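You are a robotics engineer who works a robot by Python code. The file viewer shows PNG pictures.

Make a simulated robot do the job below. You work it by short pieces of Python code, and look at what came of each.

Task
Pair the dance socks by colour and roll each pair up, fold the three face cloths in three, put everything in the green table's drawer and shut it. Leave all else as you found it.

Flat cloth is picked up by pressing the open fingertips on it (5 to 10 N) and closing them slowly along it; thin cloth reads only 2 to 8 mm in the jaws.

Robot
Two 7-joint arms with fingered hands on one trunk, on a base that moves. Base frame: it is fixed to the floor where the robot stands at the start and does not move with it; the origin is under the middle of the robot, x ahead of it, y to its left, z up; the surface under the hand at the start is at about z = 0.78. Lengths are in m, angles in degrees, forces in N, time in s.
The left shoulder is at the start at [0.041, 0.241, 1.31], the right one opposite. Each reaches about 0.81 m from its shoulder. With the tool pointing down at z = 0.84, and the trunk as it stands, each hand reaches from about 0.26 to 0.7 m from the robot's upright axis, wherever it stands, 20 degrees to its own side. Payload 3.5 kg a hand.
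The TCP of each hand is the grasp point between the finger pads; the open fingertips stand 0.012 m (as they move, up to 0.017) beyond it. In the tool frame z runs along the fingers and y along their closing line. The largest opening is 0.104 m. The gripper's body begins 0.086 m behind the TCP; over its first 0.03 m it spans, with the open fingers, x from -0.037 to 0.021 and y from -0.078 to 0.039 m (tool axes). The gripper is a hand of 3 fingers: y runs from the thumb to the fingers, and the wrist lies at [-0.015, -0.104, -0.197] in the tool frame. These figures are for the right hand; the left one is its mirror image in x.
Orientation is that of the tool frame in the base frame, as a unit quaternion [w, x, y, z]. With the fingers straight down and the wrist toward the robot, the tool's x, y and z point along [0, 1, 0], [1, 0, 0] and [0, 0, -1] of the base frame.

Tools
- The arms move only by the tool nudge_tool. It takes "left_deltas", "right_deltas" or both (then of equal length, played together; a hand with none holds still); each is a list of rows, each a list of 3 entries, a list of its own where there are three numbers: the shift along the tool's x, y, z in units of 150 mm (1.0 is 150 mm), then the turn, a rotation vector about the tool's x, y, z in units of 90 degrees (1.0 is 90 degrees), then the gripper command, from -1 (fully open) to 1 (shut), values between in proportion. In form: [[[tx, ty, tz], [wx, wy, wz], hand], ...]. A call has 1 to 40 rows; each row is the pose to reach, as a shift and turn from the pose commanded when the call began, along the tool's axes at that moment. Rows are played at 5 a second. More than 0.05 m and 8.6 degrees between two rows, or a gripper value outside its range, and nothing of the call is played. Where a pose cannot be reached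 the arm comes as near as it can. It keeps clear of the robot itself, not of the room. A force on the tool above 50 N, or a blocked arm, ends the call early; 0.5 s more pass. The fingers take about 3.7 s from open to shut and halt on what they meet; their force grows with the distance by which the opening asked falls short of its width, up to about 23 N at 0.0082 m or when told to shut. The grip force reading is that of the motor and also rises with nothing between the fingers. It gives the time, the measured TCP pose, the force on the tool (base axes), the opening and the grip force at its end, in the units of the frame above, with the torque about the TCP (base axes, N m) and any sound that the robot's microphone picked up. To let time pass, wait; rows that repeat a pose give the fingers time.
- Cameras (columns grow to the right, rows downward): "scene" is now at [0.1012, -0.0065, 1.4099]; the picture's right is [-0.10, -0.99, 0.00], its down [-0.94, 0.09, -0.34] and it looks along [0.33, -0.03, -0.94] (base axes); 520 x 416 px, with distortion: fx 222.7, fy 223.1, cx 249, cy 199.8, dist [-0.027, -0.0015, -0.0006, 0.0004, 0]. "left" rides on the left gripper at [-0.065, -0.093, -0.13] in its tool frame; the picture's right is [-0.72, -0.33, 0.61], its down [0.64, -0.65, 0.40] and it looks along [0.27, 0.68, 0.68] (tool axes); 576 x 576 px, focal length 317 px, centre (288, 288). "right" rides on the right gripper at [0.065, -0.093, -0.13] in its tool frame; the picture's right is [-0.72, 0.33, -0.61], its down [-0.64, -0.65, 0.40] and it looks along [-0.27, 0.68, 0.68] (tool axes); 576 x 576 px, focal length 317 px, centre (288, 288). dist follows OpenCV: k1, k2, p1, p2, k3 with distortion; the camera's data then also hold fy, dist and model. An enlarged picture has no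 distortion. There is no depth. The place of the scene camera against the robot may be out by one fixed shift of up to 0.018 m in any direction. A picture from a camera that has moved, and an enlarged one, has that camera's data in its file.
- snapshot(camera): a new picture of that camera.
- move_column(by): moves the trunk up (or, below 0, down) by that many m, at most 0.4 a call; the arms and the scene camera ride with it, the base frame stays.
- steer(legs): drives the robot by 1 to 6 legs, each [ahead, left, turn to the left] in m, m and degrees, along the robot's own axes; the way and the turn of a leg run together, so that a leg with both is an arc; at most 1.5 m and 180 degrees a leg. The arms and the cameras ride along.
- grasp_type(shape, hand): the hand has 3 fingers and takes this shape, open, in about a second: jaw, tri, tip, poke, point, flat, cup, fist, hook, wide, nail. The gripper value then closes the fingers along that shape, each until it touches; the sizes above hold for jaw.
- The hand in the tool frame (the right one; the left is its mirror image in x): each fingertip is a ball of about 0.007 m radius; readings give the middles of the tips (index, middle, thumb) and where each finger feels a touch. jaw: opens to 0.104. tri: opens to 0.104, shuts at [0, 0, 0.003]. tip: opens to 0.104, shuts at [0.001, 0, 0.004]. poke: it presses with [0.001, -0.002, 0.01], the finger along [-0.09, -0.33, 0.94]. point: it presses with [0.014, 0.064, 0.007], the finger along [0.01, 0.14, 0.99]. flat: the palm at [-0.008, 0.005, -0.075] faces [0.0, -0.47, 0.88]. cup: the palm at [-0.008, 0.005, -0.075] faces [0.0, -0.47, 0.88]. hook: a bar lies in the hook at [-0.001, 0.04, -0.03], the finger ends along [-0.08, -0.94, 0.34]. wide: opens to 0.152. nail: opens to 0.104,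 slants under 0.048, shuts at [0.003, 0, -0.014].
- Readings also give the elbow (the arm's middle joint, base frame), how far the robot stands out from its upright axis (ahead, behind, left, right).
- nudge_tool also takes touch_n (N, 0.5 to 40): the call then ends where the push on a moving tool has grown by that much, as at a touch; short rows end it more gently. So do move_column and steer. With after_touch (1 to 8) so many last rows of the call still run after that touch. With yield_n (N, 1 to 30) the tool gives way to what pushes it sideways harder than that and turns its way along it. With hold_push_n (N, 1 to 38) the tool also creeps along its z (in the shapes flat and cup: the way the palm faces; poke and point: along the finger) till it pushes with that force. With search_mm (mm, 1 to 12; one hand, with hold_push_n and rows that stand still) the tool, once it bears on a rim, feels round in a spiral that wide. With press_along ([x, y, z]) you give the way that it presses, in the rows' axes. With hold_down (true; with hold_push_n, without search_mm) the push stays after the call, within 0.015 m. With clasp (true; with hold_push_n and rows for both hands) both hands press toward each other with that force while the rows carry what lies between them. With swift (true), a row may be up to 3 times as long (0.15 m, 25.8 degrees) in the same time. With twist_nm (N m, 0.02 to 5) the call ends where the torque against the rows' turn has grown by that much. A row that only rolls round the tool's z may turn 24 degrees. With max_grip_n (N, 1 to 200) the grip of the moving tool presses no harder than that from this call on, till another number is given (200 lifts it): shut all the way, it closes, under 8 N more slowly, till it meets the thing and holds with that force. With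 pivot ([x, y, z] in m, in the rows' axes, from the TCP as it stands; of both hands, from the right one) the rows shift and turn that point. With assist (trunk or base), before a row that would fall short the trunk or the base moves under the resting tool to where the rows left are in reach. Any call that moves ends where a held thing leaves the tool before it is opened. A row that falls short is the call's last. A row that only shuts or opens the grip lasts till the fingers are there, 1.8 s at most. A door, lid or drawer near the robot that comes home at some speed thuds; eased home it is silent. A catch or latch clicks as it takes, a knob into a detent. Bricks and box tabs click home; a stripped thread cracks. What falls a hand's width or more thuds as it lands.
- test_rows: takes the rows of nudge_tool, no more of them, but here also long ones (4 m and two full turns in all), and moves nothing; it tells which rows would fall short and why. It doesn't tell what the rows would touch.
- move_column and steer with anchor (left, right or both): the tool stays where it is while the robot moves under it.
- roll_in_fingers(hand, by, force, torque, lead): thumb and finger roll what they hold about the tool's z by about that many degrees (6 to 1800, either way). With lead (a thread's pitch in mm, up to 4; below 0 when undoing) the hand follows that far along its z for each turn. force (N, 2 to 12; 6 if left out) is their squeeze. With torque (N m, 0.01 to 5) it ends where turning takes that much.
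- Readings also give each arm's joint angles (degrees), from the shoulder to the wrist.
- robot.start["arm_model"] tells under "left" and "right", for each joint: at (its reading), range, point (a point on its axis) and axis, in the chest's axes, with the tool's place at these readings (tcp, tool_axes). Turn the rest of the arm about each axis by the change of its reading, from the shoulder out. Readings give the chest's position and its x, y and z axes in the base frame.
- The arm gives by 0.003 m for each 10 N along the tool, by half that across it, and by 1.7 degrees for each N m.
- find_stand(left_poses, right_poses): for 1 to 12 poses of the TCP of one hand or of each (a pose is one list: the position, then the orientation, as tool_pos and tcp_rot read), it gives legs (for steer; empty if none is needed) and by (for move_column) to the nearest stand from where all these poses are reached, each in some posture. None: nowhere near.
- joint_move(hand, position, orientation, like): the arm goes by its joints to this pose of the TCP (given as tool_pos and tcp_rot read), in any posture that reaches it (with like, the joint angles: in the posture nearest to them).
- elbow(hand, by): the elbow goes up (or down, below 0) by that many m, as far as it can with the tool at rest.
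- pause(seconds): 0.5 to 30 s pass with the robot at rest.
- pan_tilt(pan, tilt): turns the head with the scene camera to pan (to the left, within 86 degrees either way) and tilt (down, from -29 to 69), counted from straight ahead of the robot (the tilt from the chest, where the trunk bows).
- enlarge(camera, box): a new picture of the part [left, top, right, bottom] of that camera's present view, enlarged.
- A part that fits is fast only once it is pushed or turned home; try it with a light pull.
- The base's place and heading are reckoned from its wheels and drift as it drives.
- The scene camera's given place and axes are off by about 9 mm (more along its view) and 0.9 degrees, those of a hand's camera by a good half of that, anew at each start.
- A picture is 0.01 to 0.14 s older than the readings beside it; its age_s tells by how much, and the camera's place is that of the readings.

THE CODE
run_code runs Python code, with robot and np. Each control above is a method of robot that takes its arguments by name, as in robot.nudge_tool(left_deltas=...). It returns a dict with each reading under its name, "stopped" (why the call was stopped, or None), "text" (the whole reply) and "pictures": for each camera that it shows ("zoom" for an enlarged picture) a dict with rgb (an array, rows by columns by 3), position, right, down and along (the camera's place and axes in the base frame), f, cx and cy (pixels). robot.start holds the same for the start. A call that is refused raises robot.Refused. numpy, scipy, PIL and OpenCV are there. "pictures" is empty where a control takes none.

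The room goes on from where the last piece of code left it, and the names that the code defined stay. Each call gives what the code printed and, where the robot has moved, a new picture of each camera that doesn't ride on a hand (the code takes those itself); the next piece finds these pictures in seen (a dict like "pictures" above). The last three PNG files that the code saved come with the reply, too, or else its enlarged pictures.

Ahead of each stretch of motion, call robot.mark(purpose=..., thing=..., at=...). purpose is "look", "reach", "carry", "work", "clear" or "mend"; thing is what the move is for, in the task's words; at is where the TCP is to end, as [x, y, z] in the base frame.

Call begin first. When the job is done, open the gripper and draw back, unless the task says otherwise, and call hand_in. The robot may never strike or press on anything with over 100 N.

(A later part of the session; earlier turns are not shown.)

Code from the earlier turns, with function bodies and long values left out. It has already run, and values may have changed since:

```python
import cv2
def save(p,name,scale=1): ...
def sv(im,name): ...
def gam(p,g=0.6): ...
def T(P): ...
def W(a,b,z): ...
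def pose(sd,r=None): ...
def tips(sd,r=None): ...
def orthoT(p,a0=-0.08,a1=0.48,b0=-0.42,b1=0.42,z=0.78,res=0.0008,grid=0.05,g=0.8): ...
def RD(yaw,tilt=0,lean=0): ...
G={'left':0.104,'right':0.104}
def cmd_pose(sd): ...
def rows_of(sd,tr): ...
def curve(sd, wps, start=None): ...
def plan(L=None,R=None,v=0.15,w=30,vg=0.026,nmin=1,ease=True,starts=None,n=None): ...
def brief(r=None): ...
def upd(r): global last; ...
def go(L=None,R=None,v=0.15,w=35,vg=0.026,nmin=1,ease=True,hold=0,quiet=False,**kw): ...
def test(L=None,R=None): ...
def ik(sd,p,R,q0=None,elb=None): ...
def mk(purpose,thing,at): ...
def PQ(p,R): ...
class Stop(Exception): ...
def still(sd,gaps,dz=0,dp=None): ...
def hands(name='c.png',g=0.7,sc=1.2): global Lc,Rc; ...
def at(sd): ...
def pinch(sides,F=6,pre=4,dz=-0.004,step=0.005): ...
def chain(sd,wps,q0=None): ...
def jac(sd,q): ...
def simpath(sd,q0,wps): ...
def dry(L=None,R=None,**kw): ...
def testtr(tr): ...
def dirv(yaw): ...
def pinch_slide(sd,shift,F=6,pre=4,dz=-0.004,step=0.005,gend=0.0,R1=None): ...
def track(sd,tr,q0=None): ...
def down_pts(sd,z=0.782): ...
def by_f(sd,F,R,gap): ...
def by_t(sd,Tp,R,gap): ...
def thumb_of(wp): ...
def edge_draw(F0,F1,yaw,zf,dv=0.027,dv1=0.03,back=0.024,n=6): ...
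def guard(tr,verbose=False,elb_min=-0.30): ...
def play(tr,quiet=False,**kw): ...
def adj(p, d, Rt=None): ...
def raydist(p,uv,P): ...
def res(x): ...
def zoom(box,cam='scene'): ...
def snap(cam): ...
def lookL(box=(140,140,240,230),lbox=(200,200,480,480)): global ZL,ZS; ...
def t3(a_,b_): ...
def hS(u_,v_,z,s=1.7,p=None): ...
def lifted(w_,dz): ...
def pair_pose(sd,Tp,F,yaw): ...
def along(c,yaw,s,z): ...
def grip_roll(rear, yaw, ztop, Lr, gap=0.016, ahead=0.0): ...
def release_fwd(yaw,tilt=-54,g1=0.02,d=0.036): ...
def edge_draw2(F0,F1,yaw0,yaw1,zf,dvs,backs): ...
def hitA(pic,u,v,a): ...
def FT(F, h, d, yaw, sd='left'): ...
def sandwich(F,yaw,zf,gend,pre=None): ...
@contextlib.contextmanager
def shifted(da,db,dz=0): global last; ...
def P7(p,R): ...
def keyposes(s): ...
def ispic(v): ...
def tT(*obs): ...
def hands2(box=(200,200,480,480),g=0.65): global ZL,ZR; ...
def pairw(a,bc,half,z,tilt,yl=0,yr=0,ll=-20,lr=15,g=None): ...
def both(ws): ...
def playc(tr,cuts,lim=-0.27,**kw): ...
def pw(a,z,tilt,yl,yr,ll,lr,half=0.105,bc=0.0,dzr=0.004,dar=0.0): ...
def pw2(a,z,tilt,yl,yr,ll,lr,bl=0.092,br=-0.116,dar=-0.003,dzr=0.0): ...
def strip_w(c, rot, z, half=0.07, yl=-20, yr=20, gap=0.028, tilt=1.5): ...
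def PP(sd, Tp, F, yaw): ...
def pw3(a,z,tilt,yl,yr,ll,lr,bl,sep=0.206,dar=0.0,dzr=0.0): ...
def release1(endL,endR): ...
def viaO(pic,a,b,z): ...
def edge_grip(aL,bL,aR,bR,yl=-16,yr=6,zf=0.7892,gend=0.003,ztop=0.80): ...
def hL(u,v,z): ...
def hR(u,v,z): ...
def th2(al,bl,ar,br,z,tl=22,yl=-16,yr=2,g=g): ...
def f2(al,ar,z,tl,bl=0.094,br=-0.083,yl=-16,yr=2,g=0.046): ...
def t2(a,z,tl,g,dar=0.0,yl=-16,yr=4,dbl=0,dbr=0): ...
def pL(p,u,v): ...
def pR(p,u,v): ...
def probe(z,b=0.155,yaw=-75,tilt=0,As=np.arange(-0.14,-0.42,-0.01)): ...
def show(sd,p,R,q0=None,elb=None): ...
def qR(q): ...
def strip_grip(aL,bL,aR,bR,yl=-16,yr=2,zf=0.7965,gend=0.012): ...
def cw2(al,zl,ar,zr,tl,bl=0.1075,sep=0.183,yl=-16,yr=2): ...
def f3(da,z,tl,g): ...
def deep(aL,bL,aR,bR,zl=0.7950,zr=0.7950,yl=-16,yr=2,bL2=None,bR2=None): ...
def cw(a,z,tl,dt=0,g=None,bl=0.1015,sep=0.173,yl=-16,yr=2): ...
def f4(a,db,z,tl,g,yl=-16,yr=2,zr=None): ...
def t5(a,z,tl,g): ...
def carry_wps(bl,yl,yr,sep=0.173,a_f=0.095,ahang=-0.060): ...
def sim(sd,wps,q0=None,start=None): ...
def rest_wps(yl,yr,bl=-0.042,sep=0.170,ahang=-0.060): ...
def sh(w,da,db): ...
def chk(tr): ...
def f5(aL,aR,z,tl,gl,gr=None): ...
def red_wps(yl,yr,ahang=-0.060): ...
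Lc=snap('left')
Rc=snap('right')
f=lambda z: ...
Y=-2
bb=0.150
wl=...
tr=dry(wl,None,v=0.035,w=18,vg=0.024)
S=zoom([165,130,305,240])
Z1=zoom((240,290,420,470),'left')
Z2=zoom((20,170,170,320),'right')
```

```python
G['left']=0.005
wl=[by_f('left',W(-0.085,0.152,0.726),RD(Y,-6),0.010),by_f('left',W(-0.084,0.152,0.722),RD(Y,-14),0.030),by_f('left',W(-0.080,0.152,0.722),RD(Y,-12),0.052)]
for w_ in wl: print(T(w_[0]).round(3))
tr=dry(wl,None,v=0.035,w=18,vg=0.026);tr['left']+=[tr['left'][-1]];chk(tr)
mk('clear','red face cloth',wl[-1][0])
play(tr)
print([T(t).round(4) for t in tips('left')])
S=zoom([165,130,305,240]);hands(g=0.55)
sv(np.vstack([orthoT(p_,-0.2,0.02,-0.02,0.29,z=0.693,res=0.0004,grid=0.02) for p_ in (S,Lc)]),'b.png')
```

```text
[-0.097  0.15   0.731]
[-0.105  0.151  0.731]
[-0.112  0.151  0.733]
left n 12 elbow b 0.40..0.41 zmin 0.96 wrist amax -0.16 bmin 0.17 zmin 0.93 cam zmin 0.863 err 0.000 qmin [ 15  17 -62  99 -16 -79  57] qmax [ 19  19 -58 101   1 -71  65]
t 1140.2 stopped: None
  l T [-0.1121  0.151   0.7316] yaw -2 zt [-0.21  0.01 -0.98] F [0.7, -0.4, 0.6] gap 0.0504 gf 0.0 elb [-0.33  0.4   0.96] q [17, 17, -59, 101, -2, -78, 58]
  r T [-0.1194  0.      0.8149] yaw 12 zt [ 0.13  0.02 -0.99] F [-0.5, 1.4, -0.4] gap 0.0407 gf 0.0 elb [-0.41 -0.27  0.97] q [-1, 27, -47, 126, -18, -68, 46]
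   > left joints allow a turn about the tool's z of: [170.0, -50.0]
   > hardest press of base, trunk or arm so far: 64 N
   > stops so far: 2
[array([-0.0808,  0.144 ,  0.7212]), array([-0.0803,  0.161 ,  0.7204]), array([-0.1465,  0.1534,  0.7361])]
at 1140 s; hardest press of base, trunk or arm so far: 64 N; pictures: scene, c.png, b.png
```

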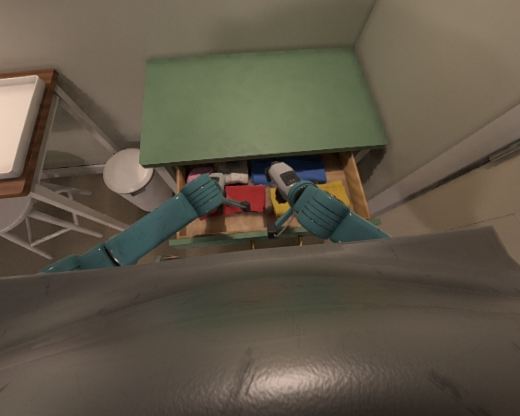

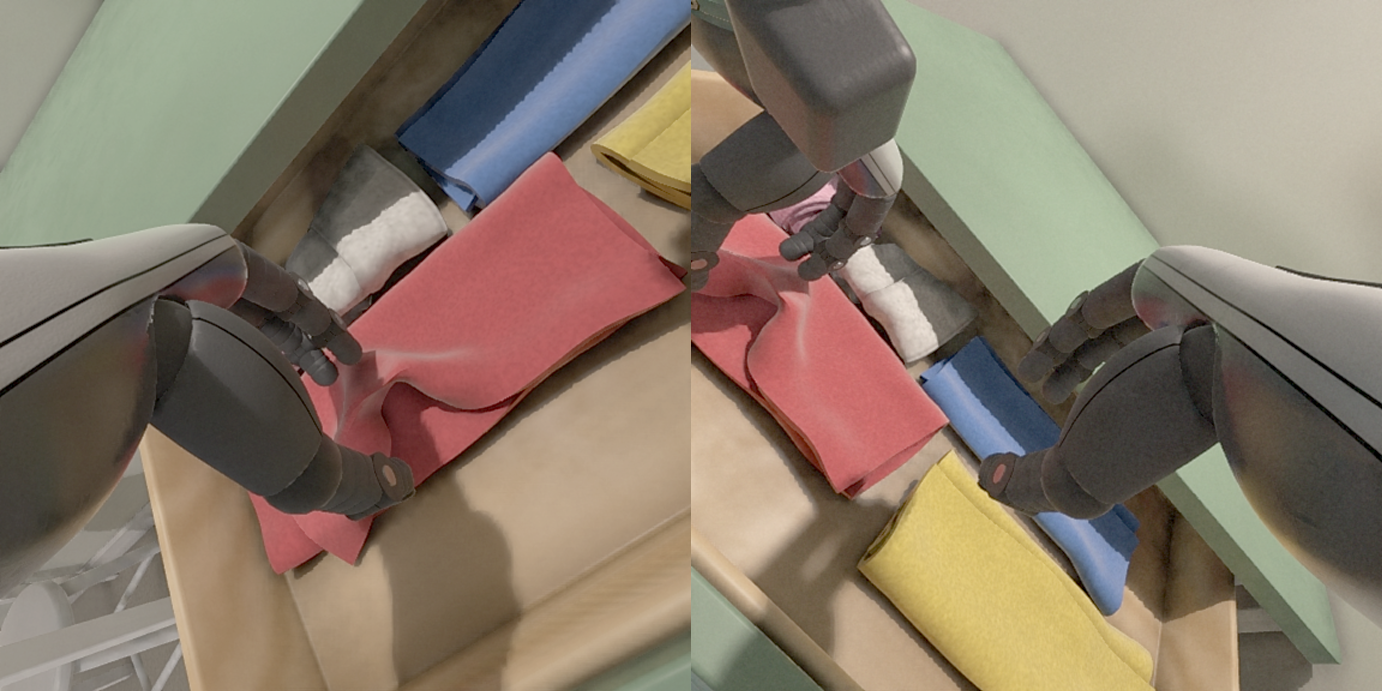

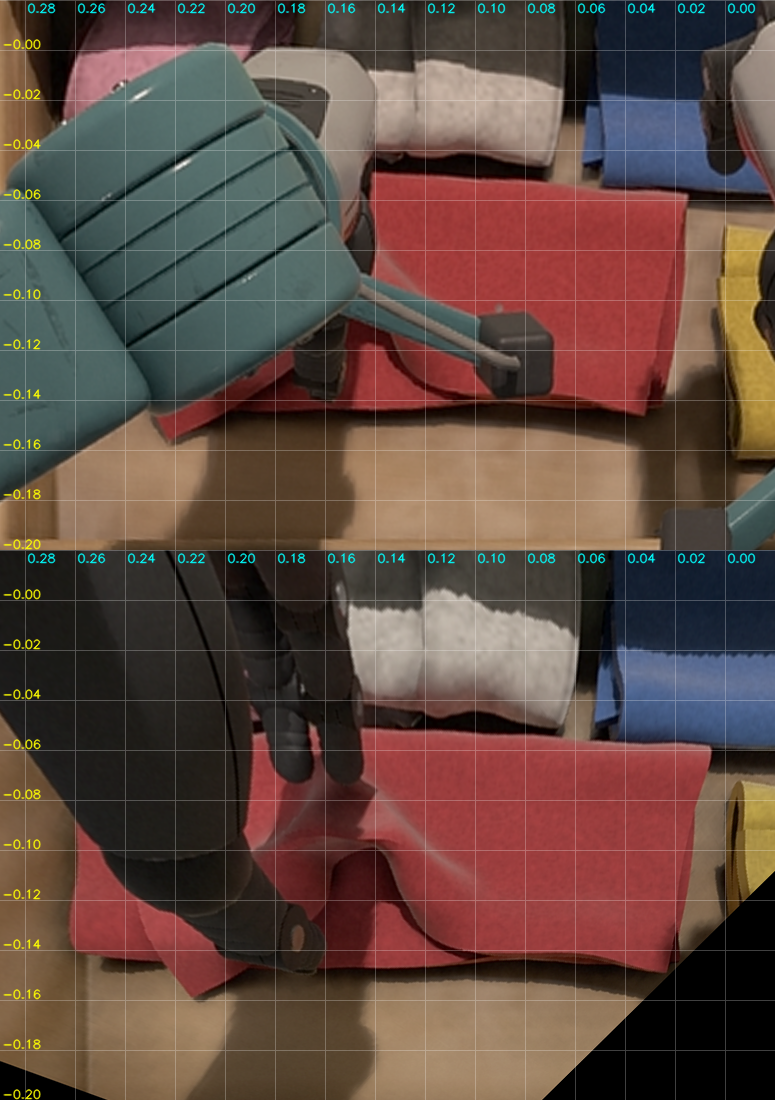

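```python
wl=[(W(-0.115,0.17,0.775),RD(-2,-6),0.048),(W(-0.115,0.275,0.795),RD(0,0),0.045)]
tr=dry(wl,None,v=[0.09,0.13],w=22);chk(tr)
mk('look','red face cloth',wl[-1][0])
play(tr)
S=zoom([175,160,285,235]);hands(g=0.55);save(gam(S,0.6),'a.png',2.2)
sv(np.vstack([orthoT(p_,-0.2,0.0,-0.02,0.29,z=0.693,res=0.0004,grid=0.02) for p_ in (S,Lc)]),'b.png')
```

```text
left n 8 elbow b 0.41..0.52 zmin 0.96 wrist amax -0.18 bmin 0.17 zmin 0.95 cam zmin 0.887 err 0.000 qmin [  8  18 -59 103  -7 -83  59] qmax [ 17  43 -52 125  -3 -73  64]
t 1142.3 stopped: None
  l T [-0.1146  0.2752  0.7951] yaw -0 zt [-0. -0. -1.] F [0.2, 0.0, -0.1] gap 0.0456 gf 0.0 elb [-0.37  0.53  1.01] q [9, 43, -53, 126, -5, -73, 65]
  r T [-0.1195  0.      0.8146] yaw 12 zt [ 0.13  0.02 -0.99] F [-0.2, 1.5, -0.6] gap 0.0407 gf 0.0 elb [-0.41 -0.27  0.97] q [-1, 28, -47, 126, -18, -68, 46]
   > left joints allow a turn about the tool's z of: [290.0, -80.0]
   > hardest press of base, trunk or arm so far: 64 N
   > stops so far: 2
at 1142 s; hardest press of base, trunk or arm so far: 64 N; pictures: scene, c.png, a.png, b.png
```

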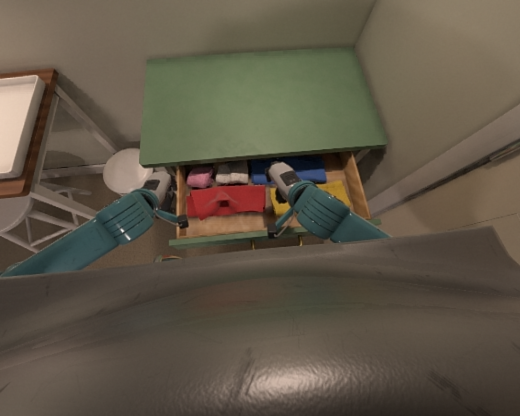

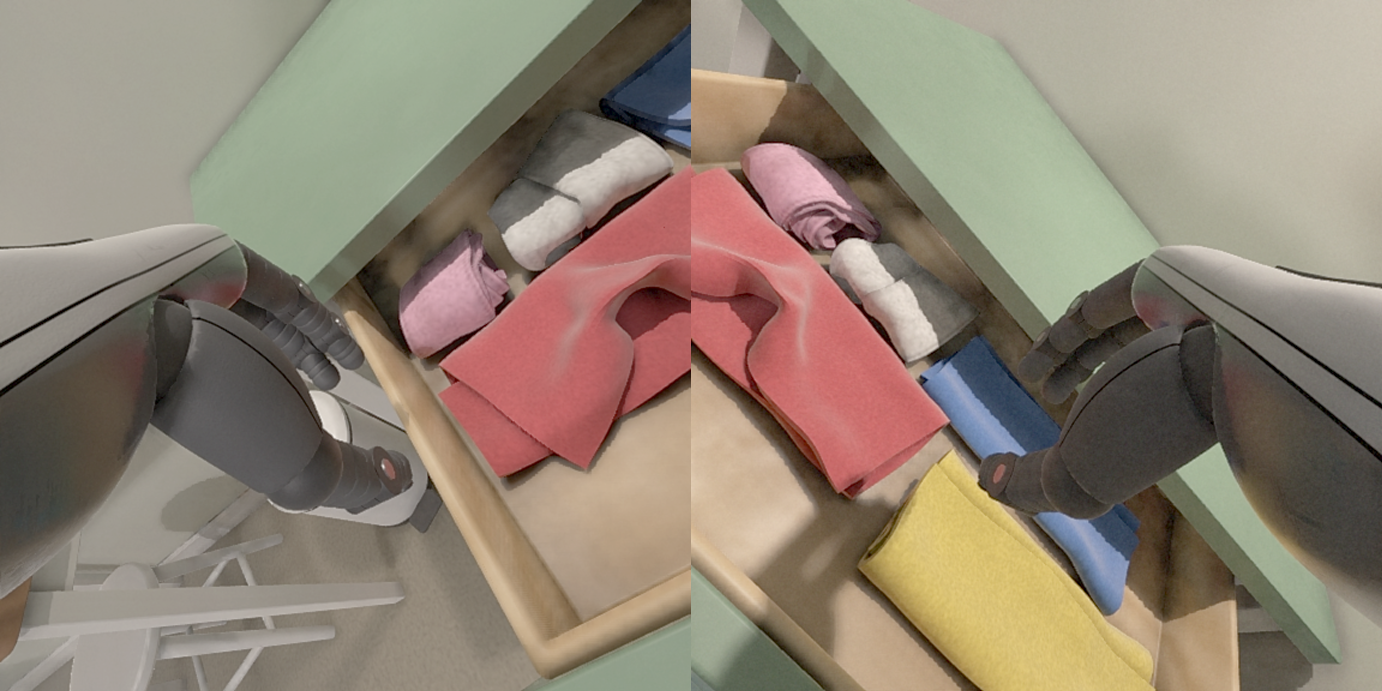

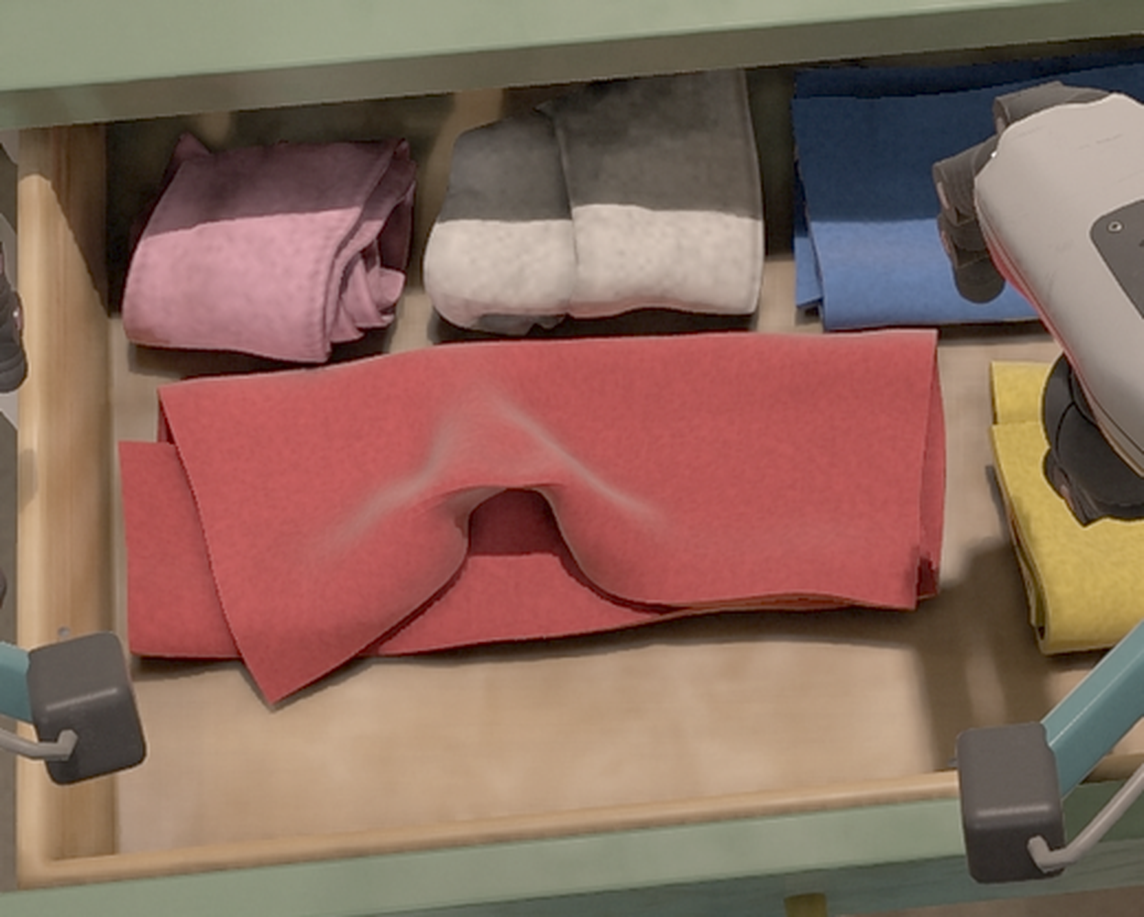

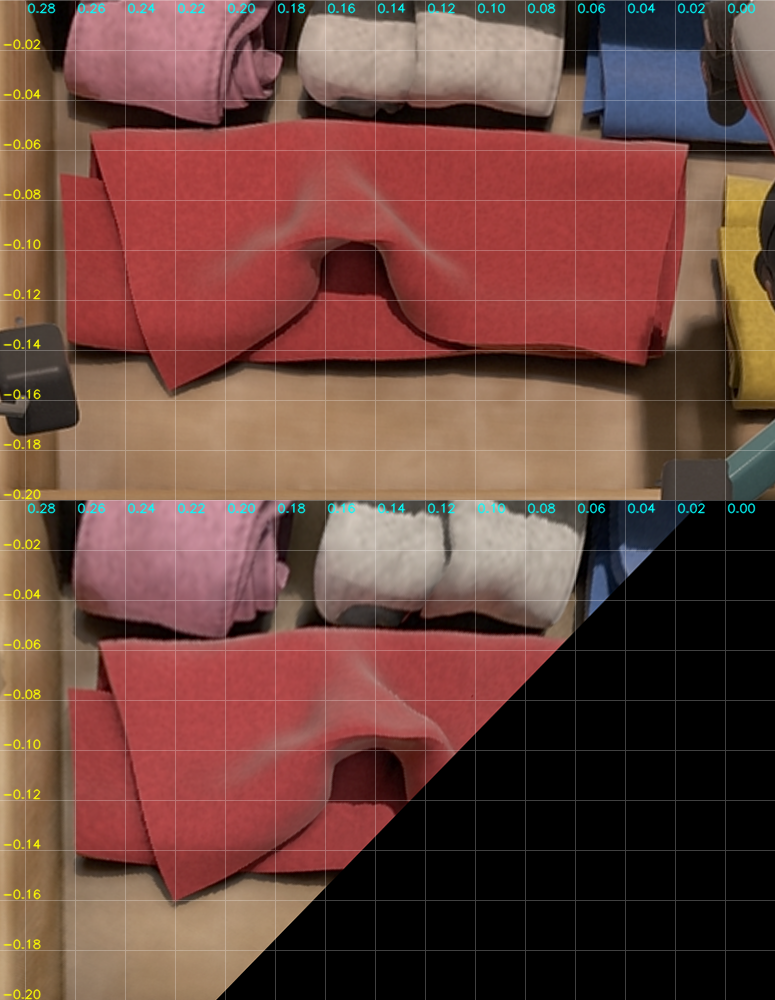

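```python
Y=-4;bb=0.184
Lw=[(W(-0.115,0.215,0.775),RD(Y,0),0.048),PP('left',(-0.147,0.730),(-0.083,bb,0.730),Y),PP('left',(-0.146,0.7025),(-0.083,bb,0.7025),Y)]
Rw=[(W(-0.122,0.012,0.775),RD(20,4),0.03),(W(-0.116,0.036,0.73),RD(24,1.5),0.018),(W(-0.116,0.042,0.6945),RD(24,1.5),0.016)]
tr=dry(Lw,Rw,v=[0.12,0.09,0.04],w=22);chk(tr)
mk('mend','red face cloth',W(-0.118,0.205,0.718))
playc(tr,[6],lim=-0.30)
wl=[(W(-0.113,bb+0.001,0.7062),RD(Y,0),0.006),(W(-0.113,bb+0.001,0.7062),RD(Y,0),0.0)]
tr=dry(wl,None,v=0.035,w=18,vg=0.024);tr['left']+=[tr['left'][-1]]*2;chk(tr)
play(tr,max_grip_n=8)
print([T(t).round(4) for s in('left','right') for t in tips(s)])
hands(g=0.55)
```

```text
left n 12 elbow b 0.44..0.52 zmin 0.97 wrist amax -0.22 bmin 0.21 zmin 0.90 cam zmin 0.836 err 0.000 qmin [  9  25 -61 102 -17 -75  63] qmax [ 12  41 -54 125  -6 -64  67]
right n 12 elbow b -0.27..-0.23 zmin 0.96 wrist amax -0.21 bmin -0.04 zmin 0.89 cam zmin 0.822 err 0.000 qmin [ -1  21 -54  98 -16 -67  39] qmax [  6  28 -48 125  -8 -49  45]
elbow -0.247 [6, 24, -52, 108, -9, -56, 39]
elbow -0.229 [6, 20, -53, 98, -11, -49, 39]
t 1145.6 stopped: None
  l T [-0.1145  0.1844  0.7058] yaw -4 zt [ 0.01 -0.   -1.  ] F [-0.3, -0.3, 0.4] gap 0.0473 gf 0.1 elb [-0.36  0.44  0.97] q [10, 25, -61, 102, -18, -64, 66]
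  r T [-0.1156  0.0422  0.6952] yaw 24 zt [ 0.02  0.01 -1.  ] F [0.1, 0.2, 2.4] gap 0.0172 gf 0.0 elb [-0.38 -0.23  0.96] q [6, 20, -53, 98, -11, -49, 39]
   > left joints allow a turn about the tool's z of: [70.0, -60.0]
   > right joints allow a turn about the tool's z of: [40.0, -60.0]
   > hardest press of base, trunk or arm so far: 64 N
   > stops so far: 2
left n 11 elbow b 0.44..0.44 zmin 0.97 wrist amax -0.22 bmin 0.21 zmin 0.90 cam zmin 0.835 err 0.000 qmin [ 11  25 -61 101 -18 -64  66] qmax [ 11  25 -61 102 -17 -64  66]
t 1149.6 stopped: None
  l T [-0.1124  0.1853  0.7059] yaw -4 zt [-0. -0. -1.] F [0.0, 0.2, 0.3] gap 0.0134 gf 8.3 elb [-0.36  0.44  0.97] q [11, 25, -61, 101, -16, -64, 66]
  r T [-0.1154  0.0425  0.6955] yaw 24 zt [ 0.02  0.01 -1.  ] F [0.7, 0.8, 2.7] gap 0.0153 gf 0.1 elb [-0.38 -0.23  0.96] q [6, 20, -53, 98, -11, -49, 39]
   > left_mean force: [0.08, 0.05, 0.42]
   > right_mean force: [0.61, 0.64, 2.54]
   > left joints allow a turn about the tool's z of: [70.0, -60.0]
   > hardest press of base, trunk or arm so far: 64 N
   > stops so far: 2
[array([-0.1014,  0.178 ,  0.7029]), array([-0.1009,  0.1954,  0.7022]), array([-0.1178,  0.185 ,  0.7058]), array([-0.1044,  0.0545,  0.6915]), array([-0.097 ,  0.0387,  0.692 ]), array([-0.129 ,  0.0359,  0.6926])]
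at 1150 s; hardest press of base, trunk or arm so far: 64 N; pictures: scene, c.png
```

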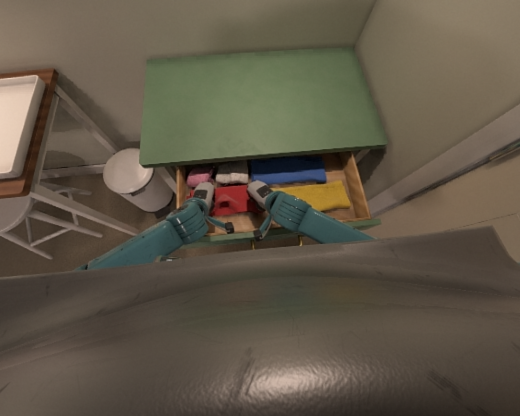

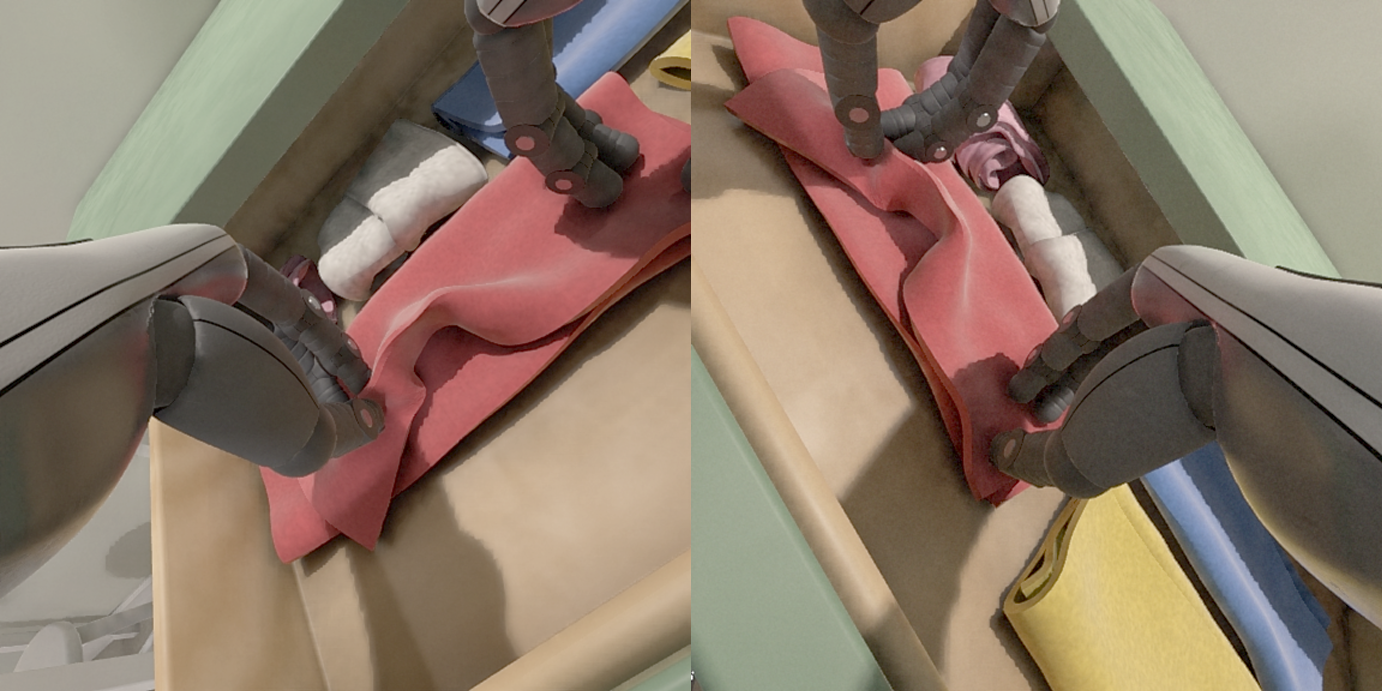

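```python
import inspect
print(G)
for sd in ('left','right'):
    p,R=pose(sd); print(sd, T(p))
hands()
```

```text
{'left': np.float64(0.0), 'right': np.float64(0.016)}
left [-0.11240297  0.18527255  0.7059    ]
right [-0.11542927  0.04253117  0.6955    ]
at 1150 s; hardest press of base, trunk or arm so far: 64 N; pictures: c.png
```

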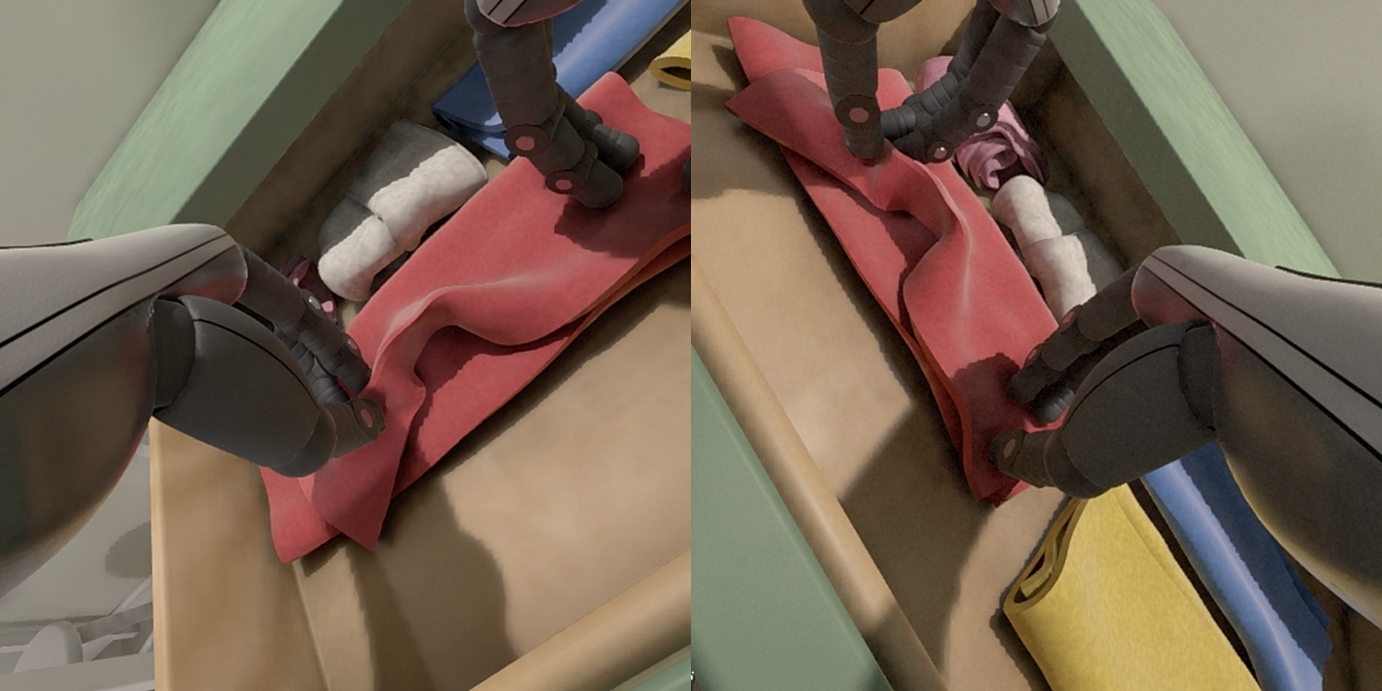

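```python
mk('mend','red face cloth top flap',W(-0.118,0.207,0.718))
tr=dry(L=[(W(-0.114,0.192,0.714),RD(-3,0),0.0),(W(-0.118,0.207,0.718),RD(0,0),0.0)],v=0.03)
print(len(tr['left']), tr.keys())
r=play(tr)
hands()
```

```text
left n 6 elbow b 0.44..0.45 zmin 0.97 wrist amax -0.22 bmin 0.21 zmin 0.91 cam zmin 0.839 err 0.000 qmin [  9  25 -61 102 -17 -67  66] qmax [ 11  28 -59 106 -16 -64  68]
6 dict_keys(['left'])
t 1151.2 stopped: None
  l T [-0.1186  0.2062  0.7185] yaw 0 zt [-0.  0. -1.] F [0.9, -0.6, 0.1] gap 0.0128 gf 8.1 elb [-0.37  0.45  0.97] q [8, 27, -58, 106, -17, -68, 68]
  r T [-0.1154  0.0426  0.6955] yaw 24 zt [ 0.02  0.01 -1.  ] F [0.7, 0.9, 2.6] gap 0.0166 gf 0.1 elb [-0.38 -0.23  0.96] q [6, 20, -53, 98, -11, -49, 39]
   > left joints allow a turn about the tool's z of: [80.0, -60.0]
   > hardest press of base, trunk or arm so far: 64 N
   > stops so far: 2
at 1151 s; hardest press of base, trunk or arm so far: 64 N; pictures: scene, c.png
```

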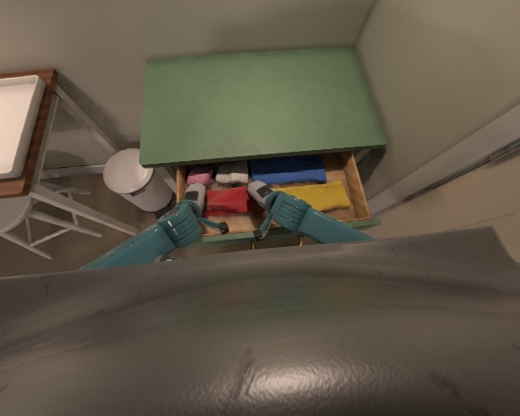

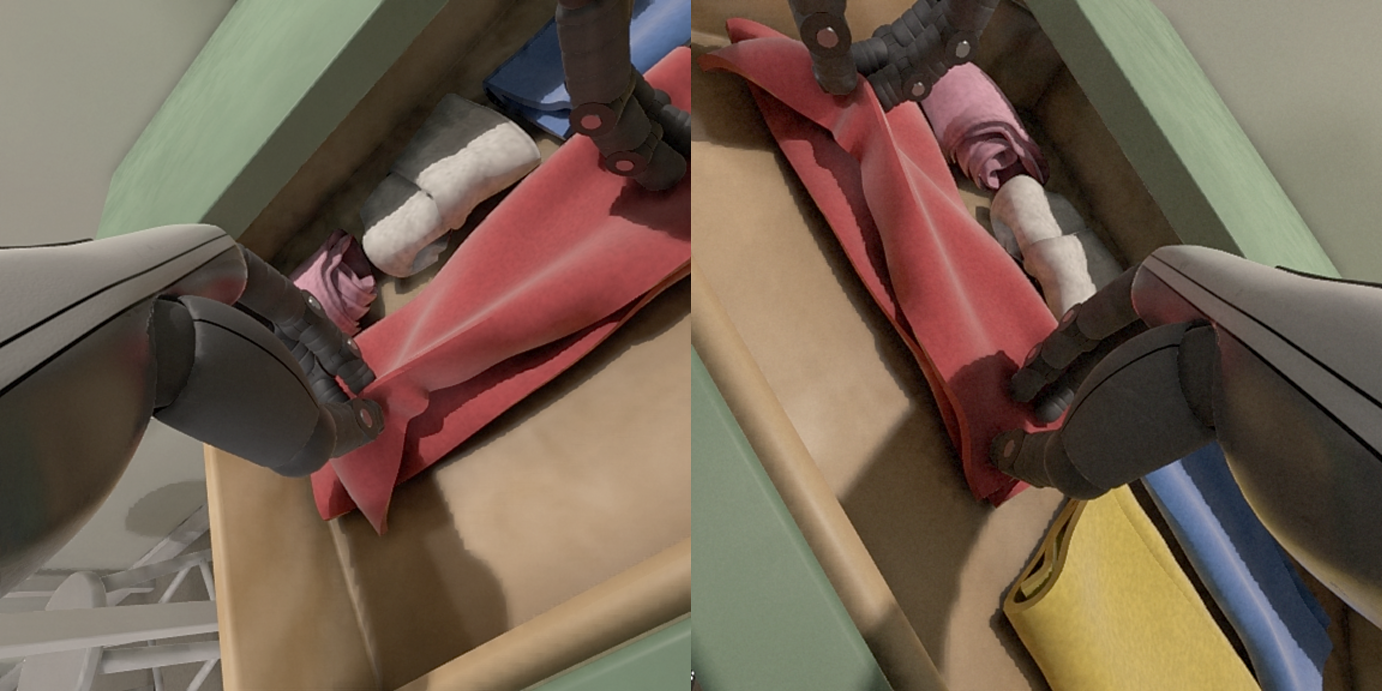

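```python
z1=zoom([230,230,430,470],'left');z2=zoom([0,0,260,260],'right');z3=zoom([175,160,285,235])
def rs(x,h=600):
    im=gam(x,0.7)['rgb'];return cv2.resize(im,(int(im.shape[1]*h/im.shape[0]),h))
sv(np.hstack([rs(z1),rs(z2),rs(z3)]),'c.png')
tr=dry(L=[(W(-0.120,0.211,0.716),RD(-16,0),0.0)],v=0.03,w=15)
```

```text
left n 7 elbow b 0.45..0.49 zmin 0.97 wrist amax -0.22 bmin 0.22 zmin 0.91 cam zmin 0.846 err 0.000 qmin [  9  28 -63 106 -17 -67  58] qmax [ 13  34 -59 107  -9 -56  67]
at 1151 s; hardest press of base, trunk or arm so far: 64 N; pictures: c.png
```

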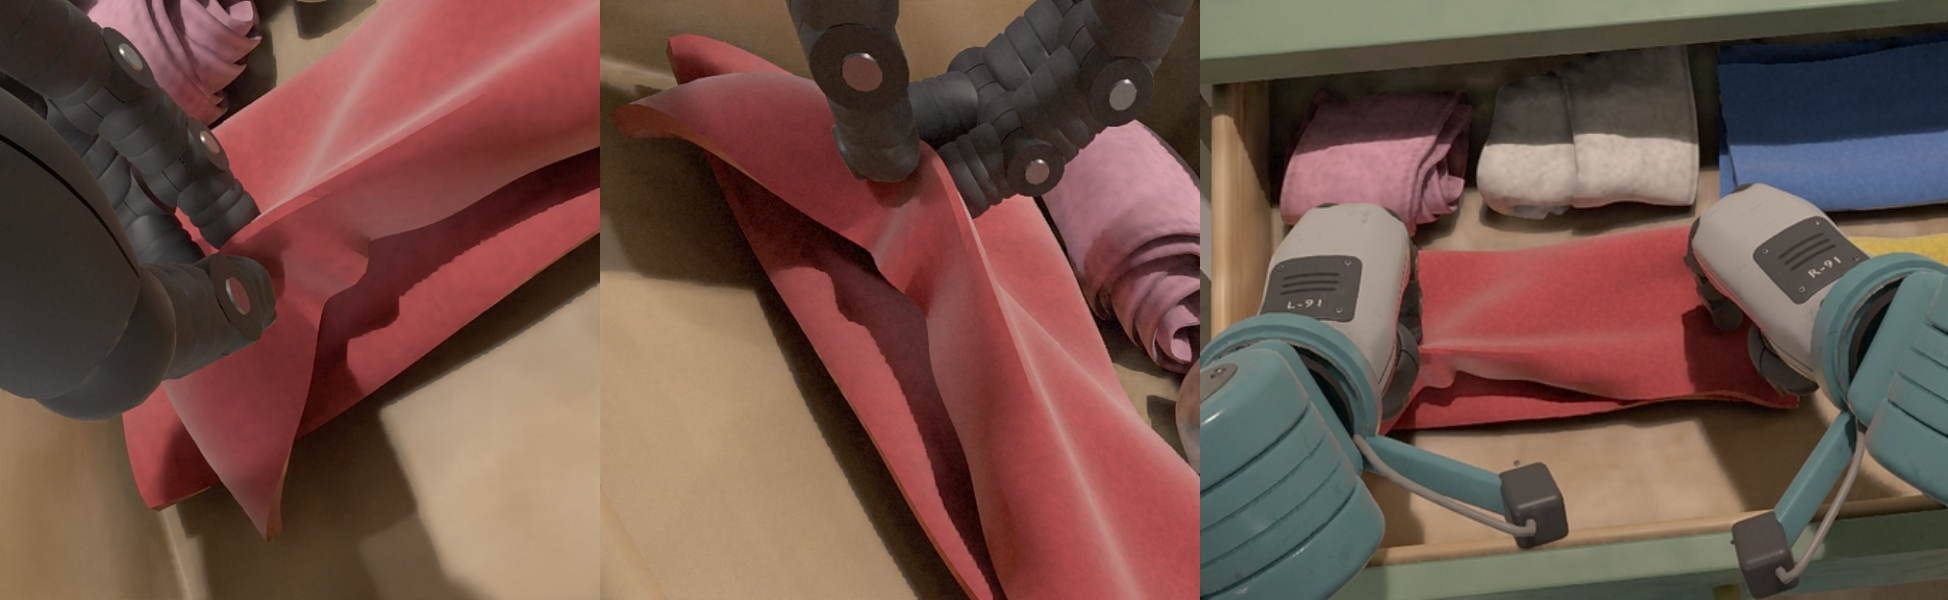

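```python
mk('mend','red face cloth top flap',W(-0.124,0.21,0.718))
tr=dry(L=[(W(-0.124,0.210,0.718),RD(-12,-16),0.0)],v=0.03,w=18)
r=play(tr)
z1=zoom([230,230,430,470],'left');z2=zoom([0,0,260,260],'right');z3=zoom([175,160,285,235])
sv(np.hstack([rs(z1),rs(z2),rs(z3)]),'c.png')
```

```text
left n 7 elbow b 0.45..0.46 zmin 0.97 wrist amax -0.17 bmin 0.22 zmin 0.92 cam zmin 0.851 err 0.000 qmin [  9  27 -59 104 -15 -71  49] qmax [ 19  29 -59 106  10 -68  66]
t 1153.1 stopped: None
  l T [-0.1237  0.2095  0.7179] yaw -12 zt [-0.27  0.06 -0.96] F [0.8, -1.2, 0.6] gap 0.0128 gf 7.6 elb [-0.32  0.46  0.98] q [19, 29, -60, 104, 10, -71, 50]
  r T [-0.1157  0.0429  0.6955] yaw 24 zt [ 0.02  0.01 -1.  ] F [0.6, 1.2, 2.4] gap 0.0164 gf 0.1 elb [-0.38 -0.23  0.96] q [6, 20, -53, 98, -11, -49, 39]
   > left joints allow a turn about the tool's z of: [160.0, -80.0]
   > hardest press of base, trunk or arm so far: 64 N
   > stops so far: 2
at 1153 s; hardest press of base, trunk or arm so far: 64 N; pictures: scene, c.png
```

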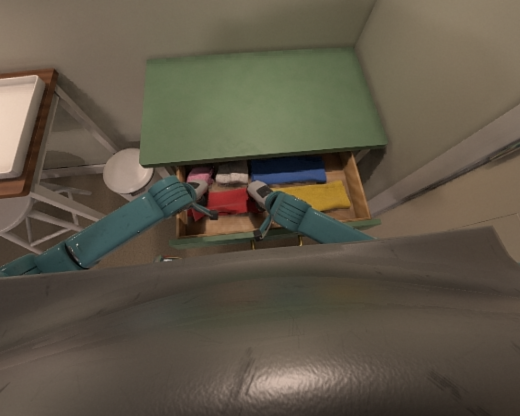

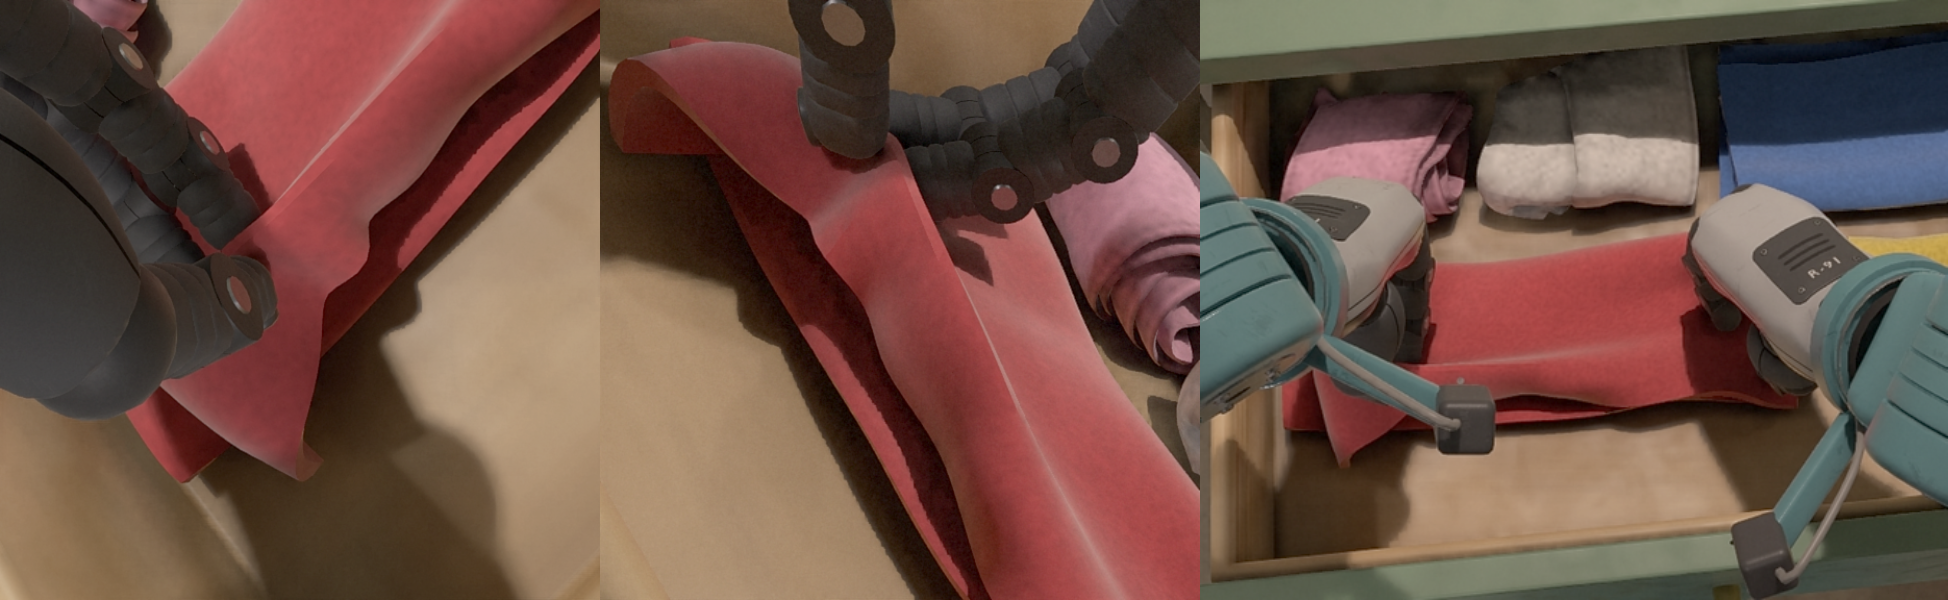

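```python
print(tips('left'))
G['left']=0.0128
R0=RD(-12,-16)
p,Rr=pose('left')
F0=p+Rr@np.array([0.002,0.0128/2+0.0073,0.0037])
w1=by_f('left',F0+np.array([0,0,0.001]),R0,0.04)
w2=(w1[0]+np.array([0,0,0.03]),RD(-12,-10),0.04)
mk('clear','red face cloth',w2[0])
tr=dry(L=[w1,w2],v=0.06,w=18)
r=play(tr,max_grip_n=200)
z1=zoom([200,200,480,480],'left');z2=zoom([0,0,330,330],'right');z3=zoom([175,160,285,235])
sv(np.hstack([rs(z1),rs(z2),rs(z3)]),'c.png')
```

```text
[[0.20440222 0.15740834 0.71296135]
 [0.20919031 0.17328128 0.71238322]
 [0.19220649 0.1678418  0.71928409]]
left n 9 elbow b 0.46..0.48 zmin 0.98 wrist amax -0.17 bmin 0.23 zmin 0.94 cam zmin 0.868 err 0.000 qmin [ 15  29 -60 104   4 -73  50] qmax [ 19  34 -60 115  10 -71  54]
t 1155.4 stopped: None
  l T [-0.1359  0.2131  0.7527] yaw -12 zt [-0.17  0.04 -0.98] F [0.3, -0.2, 0.2] gap 0.0397 gf 0.1 elb [-0.34  0.48  0.99] q [15, 33, -59, 115, 4, -74, 53]
  r T [-0.1155  0.0427  0.6954] yaw 24 zt [ 0.02  0.01 -1.  ] F [0.4, 1.4, 2.2] gap 0.0172 gf 0.0 elb [-0.38 -0.23  0.96] q [6, 20, -53, 98, -11, -49, 39]
   > left joints allow a turn about the tool's z of: [230.0, -80.0]
   > hardest press of base, trunk or arm so far: 64 N
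   > stops so far: 2
at 1155 s; hardest press of base, trunk or arm so far: 64 N; pictures: scene, c.png
```

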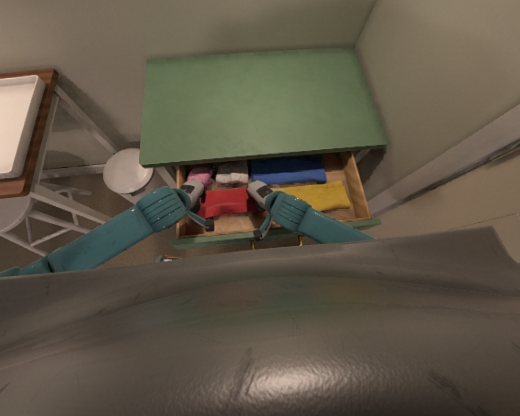

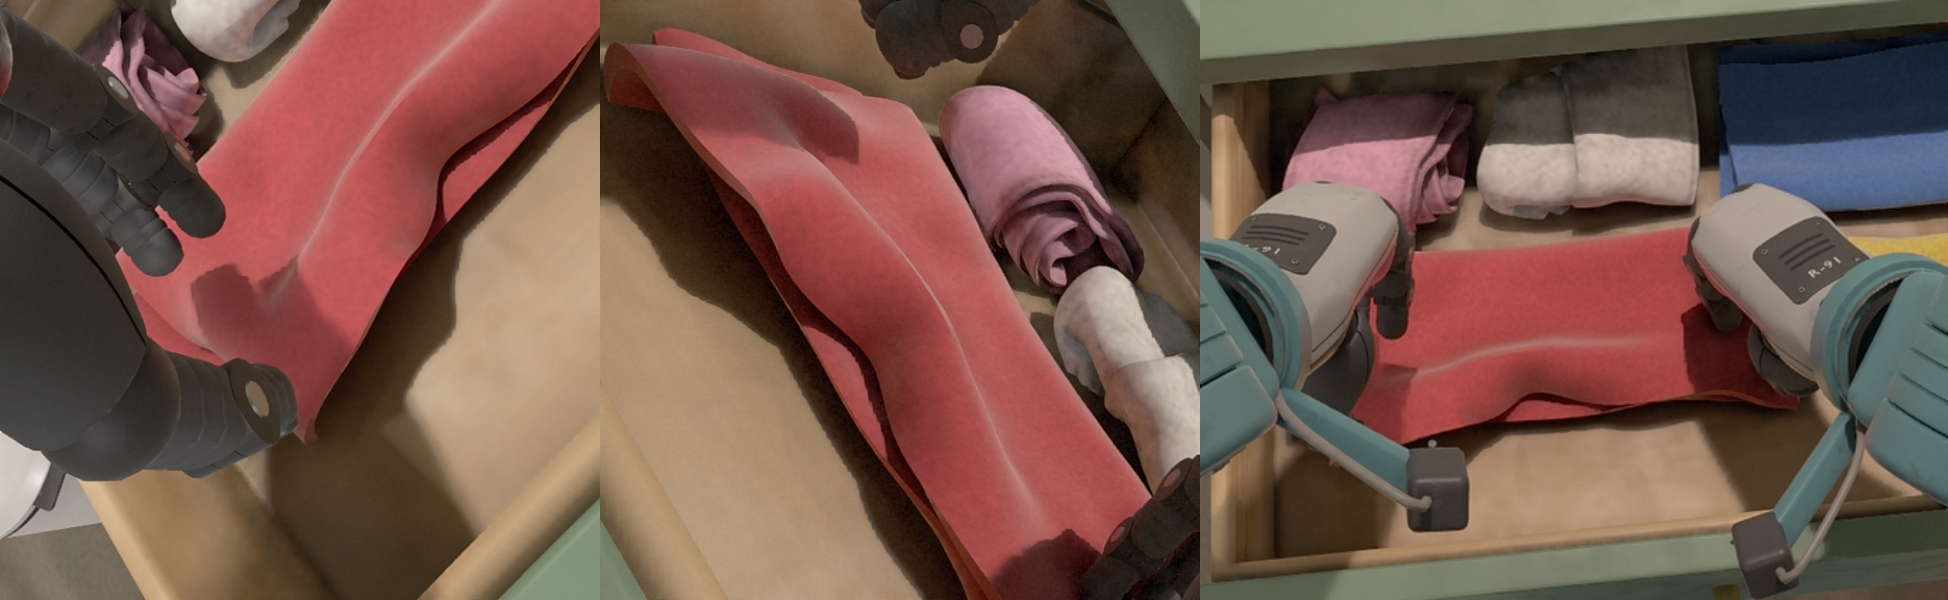

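```python
hands(sc=1.6)
```

```text
at 1155 s; hardest press of base, trunk or arm so far: 64 N; pictures: c.png
```

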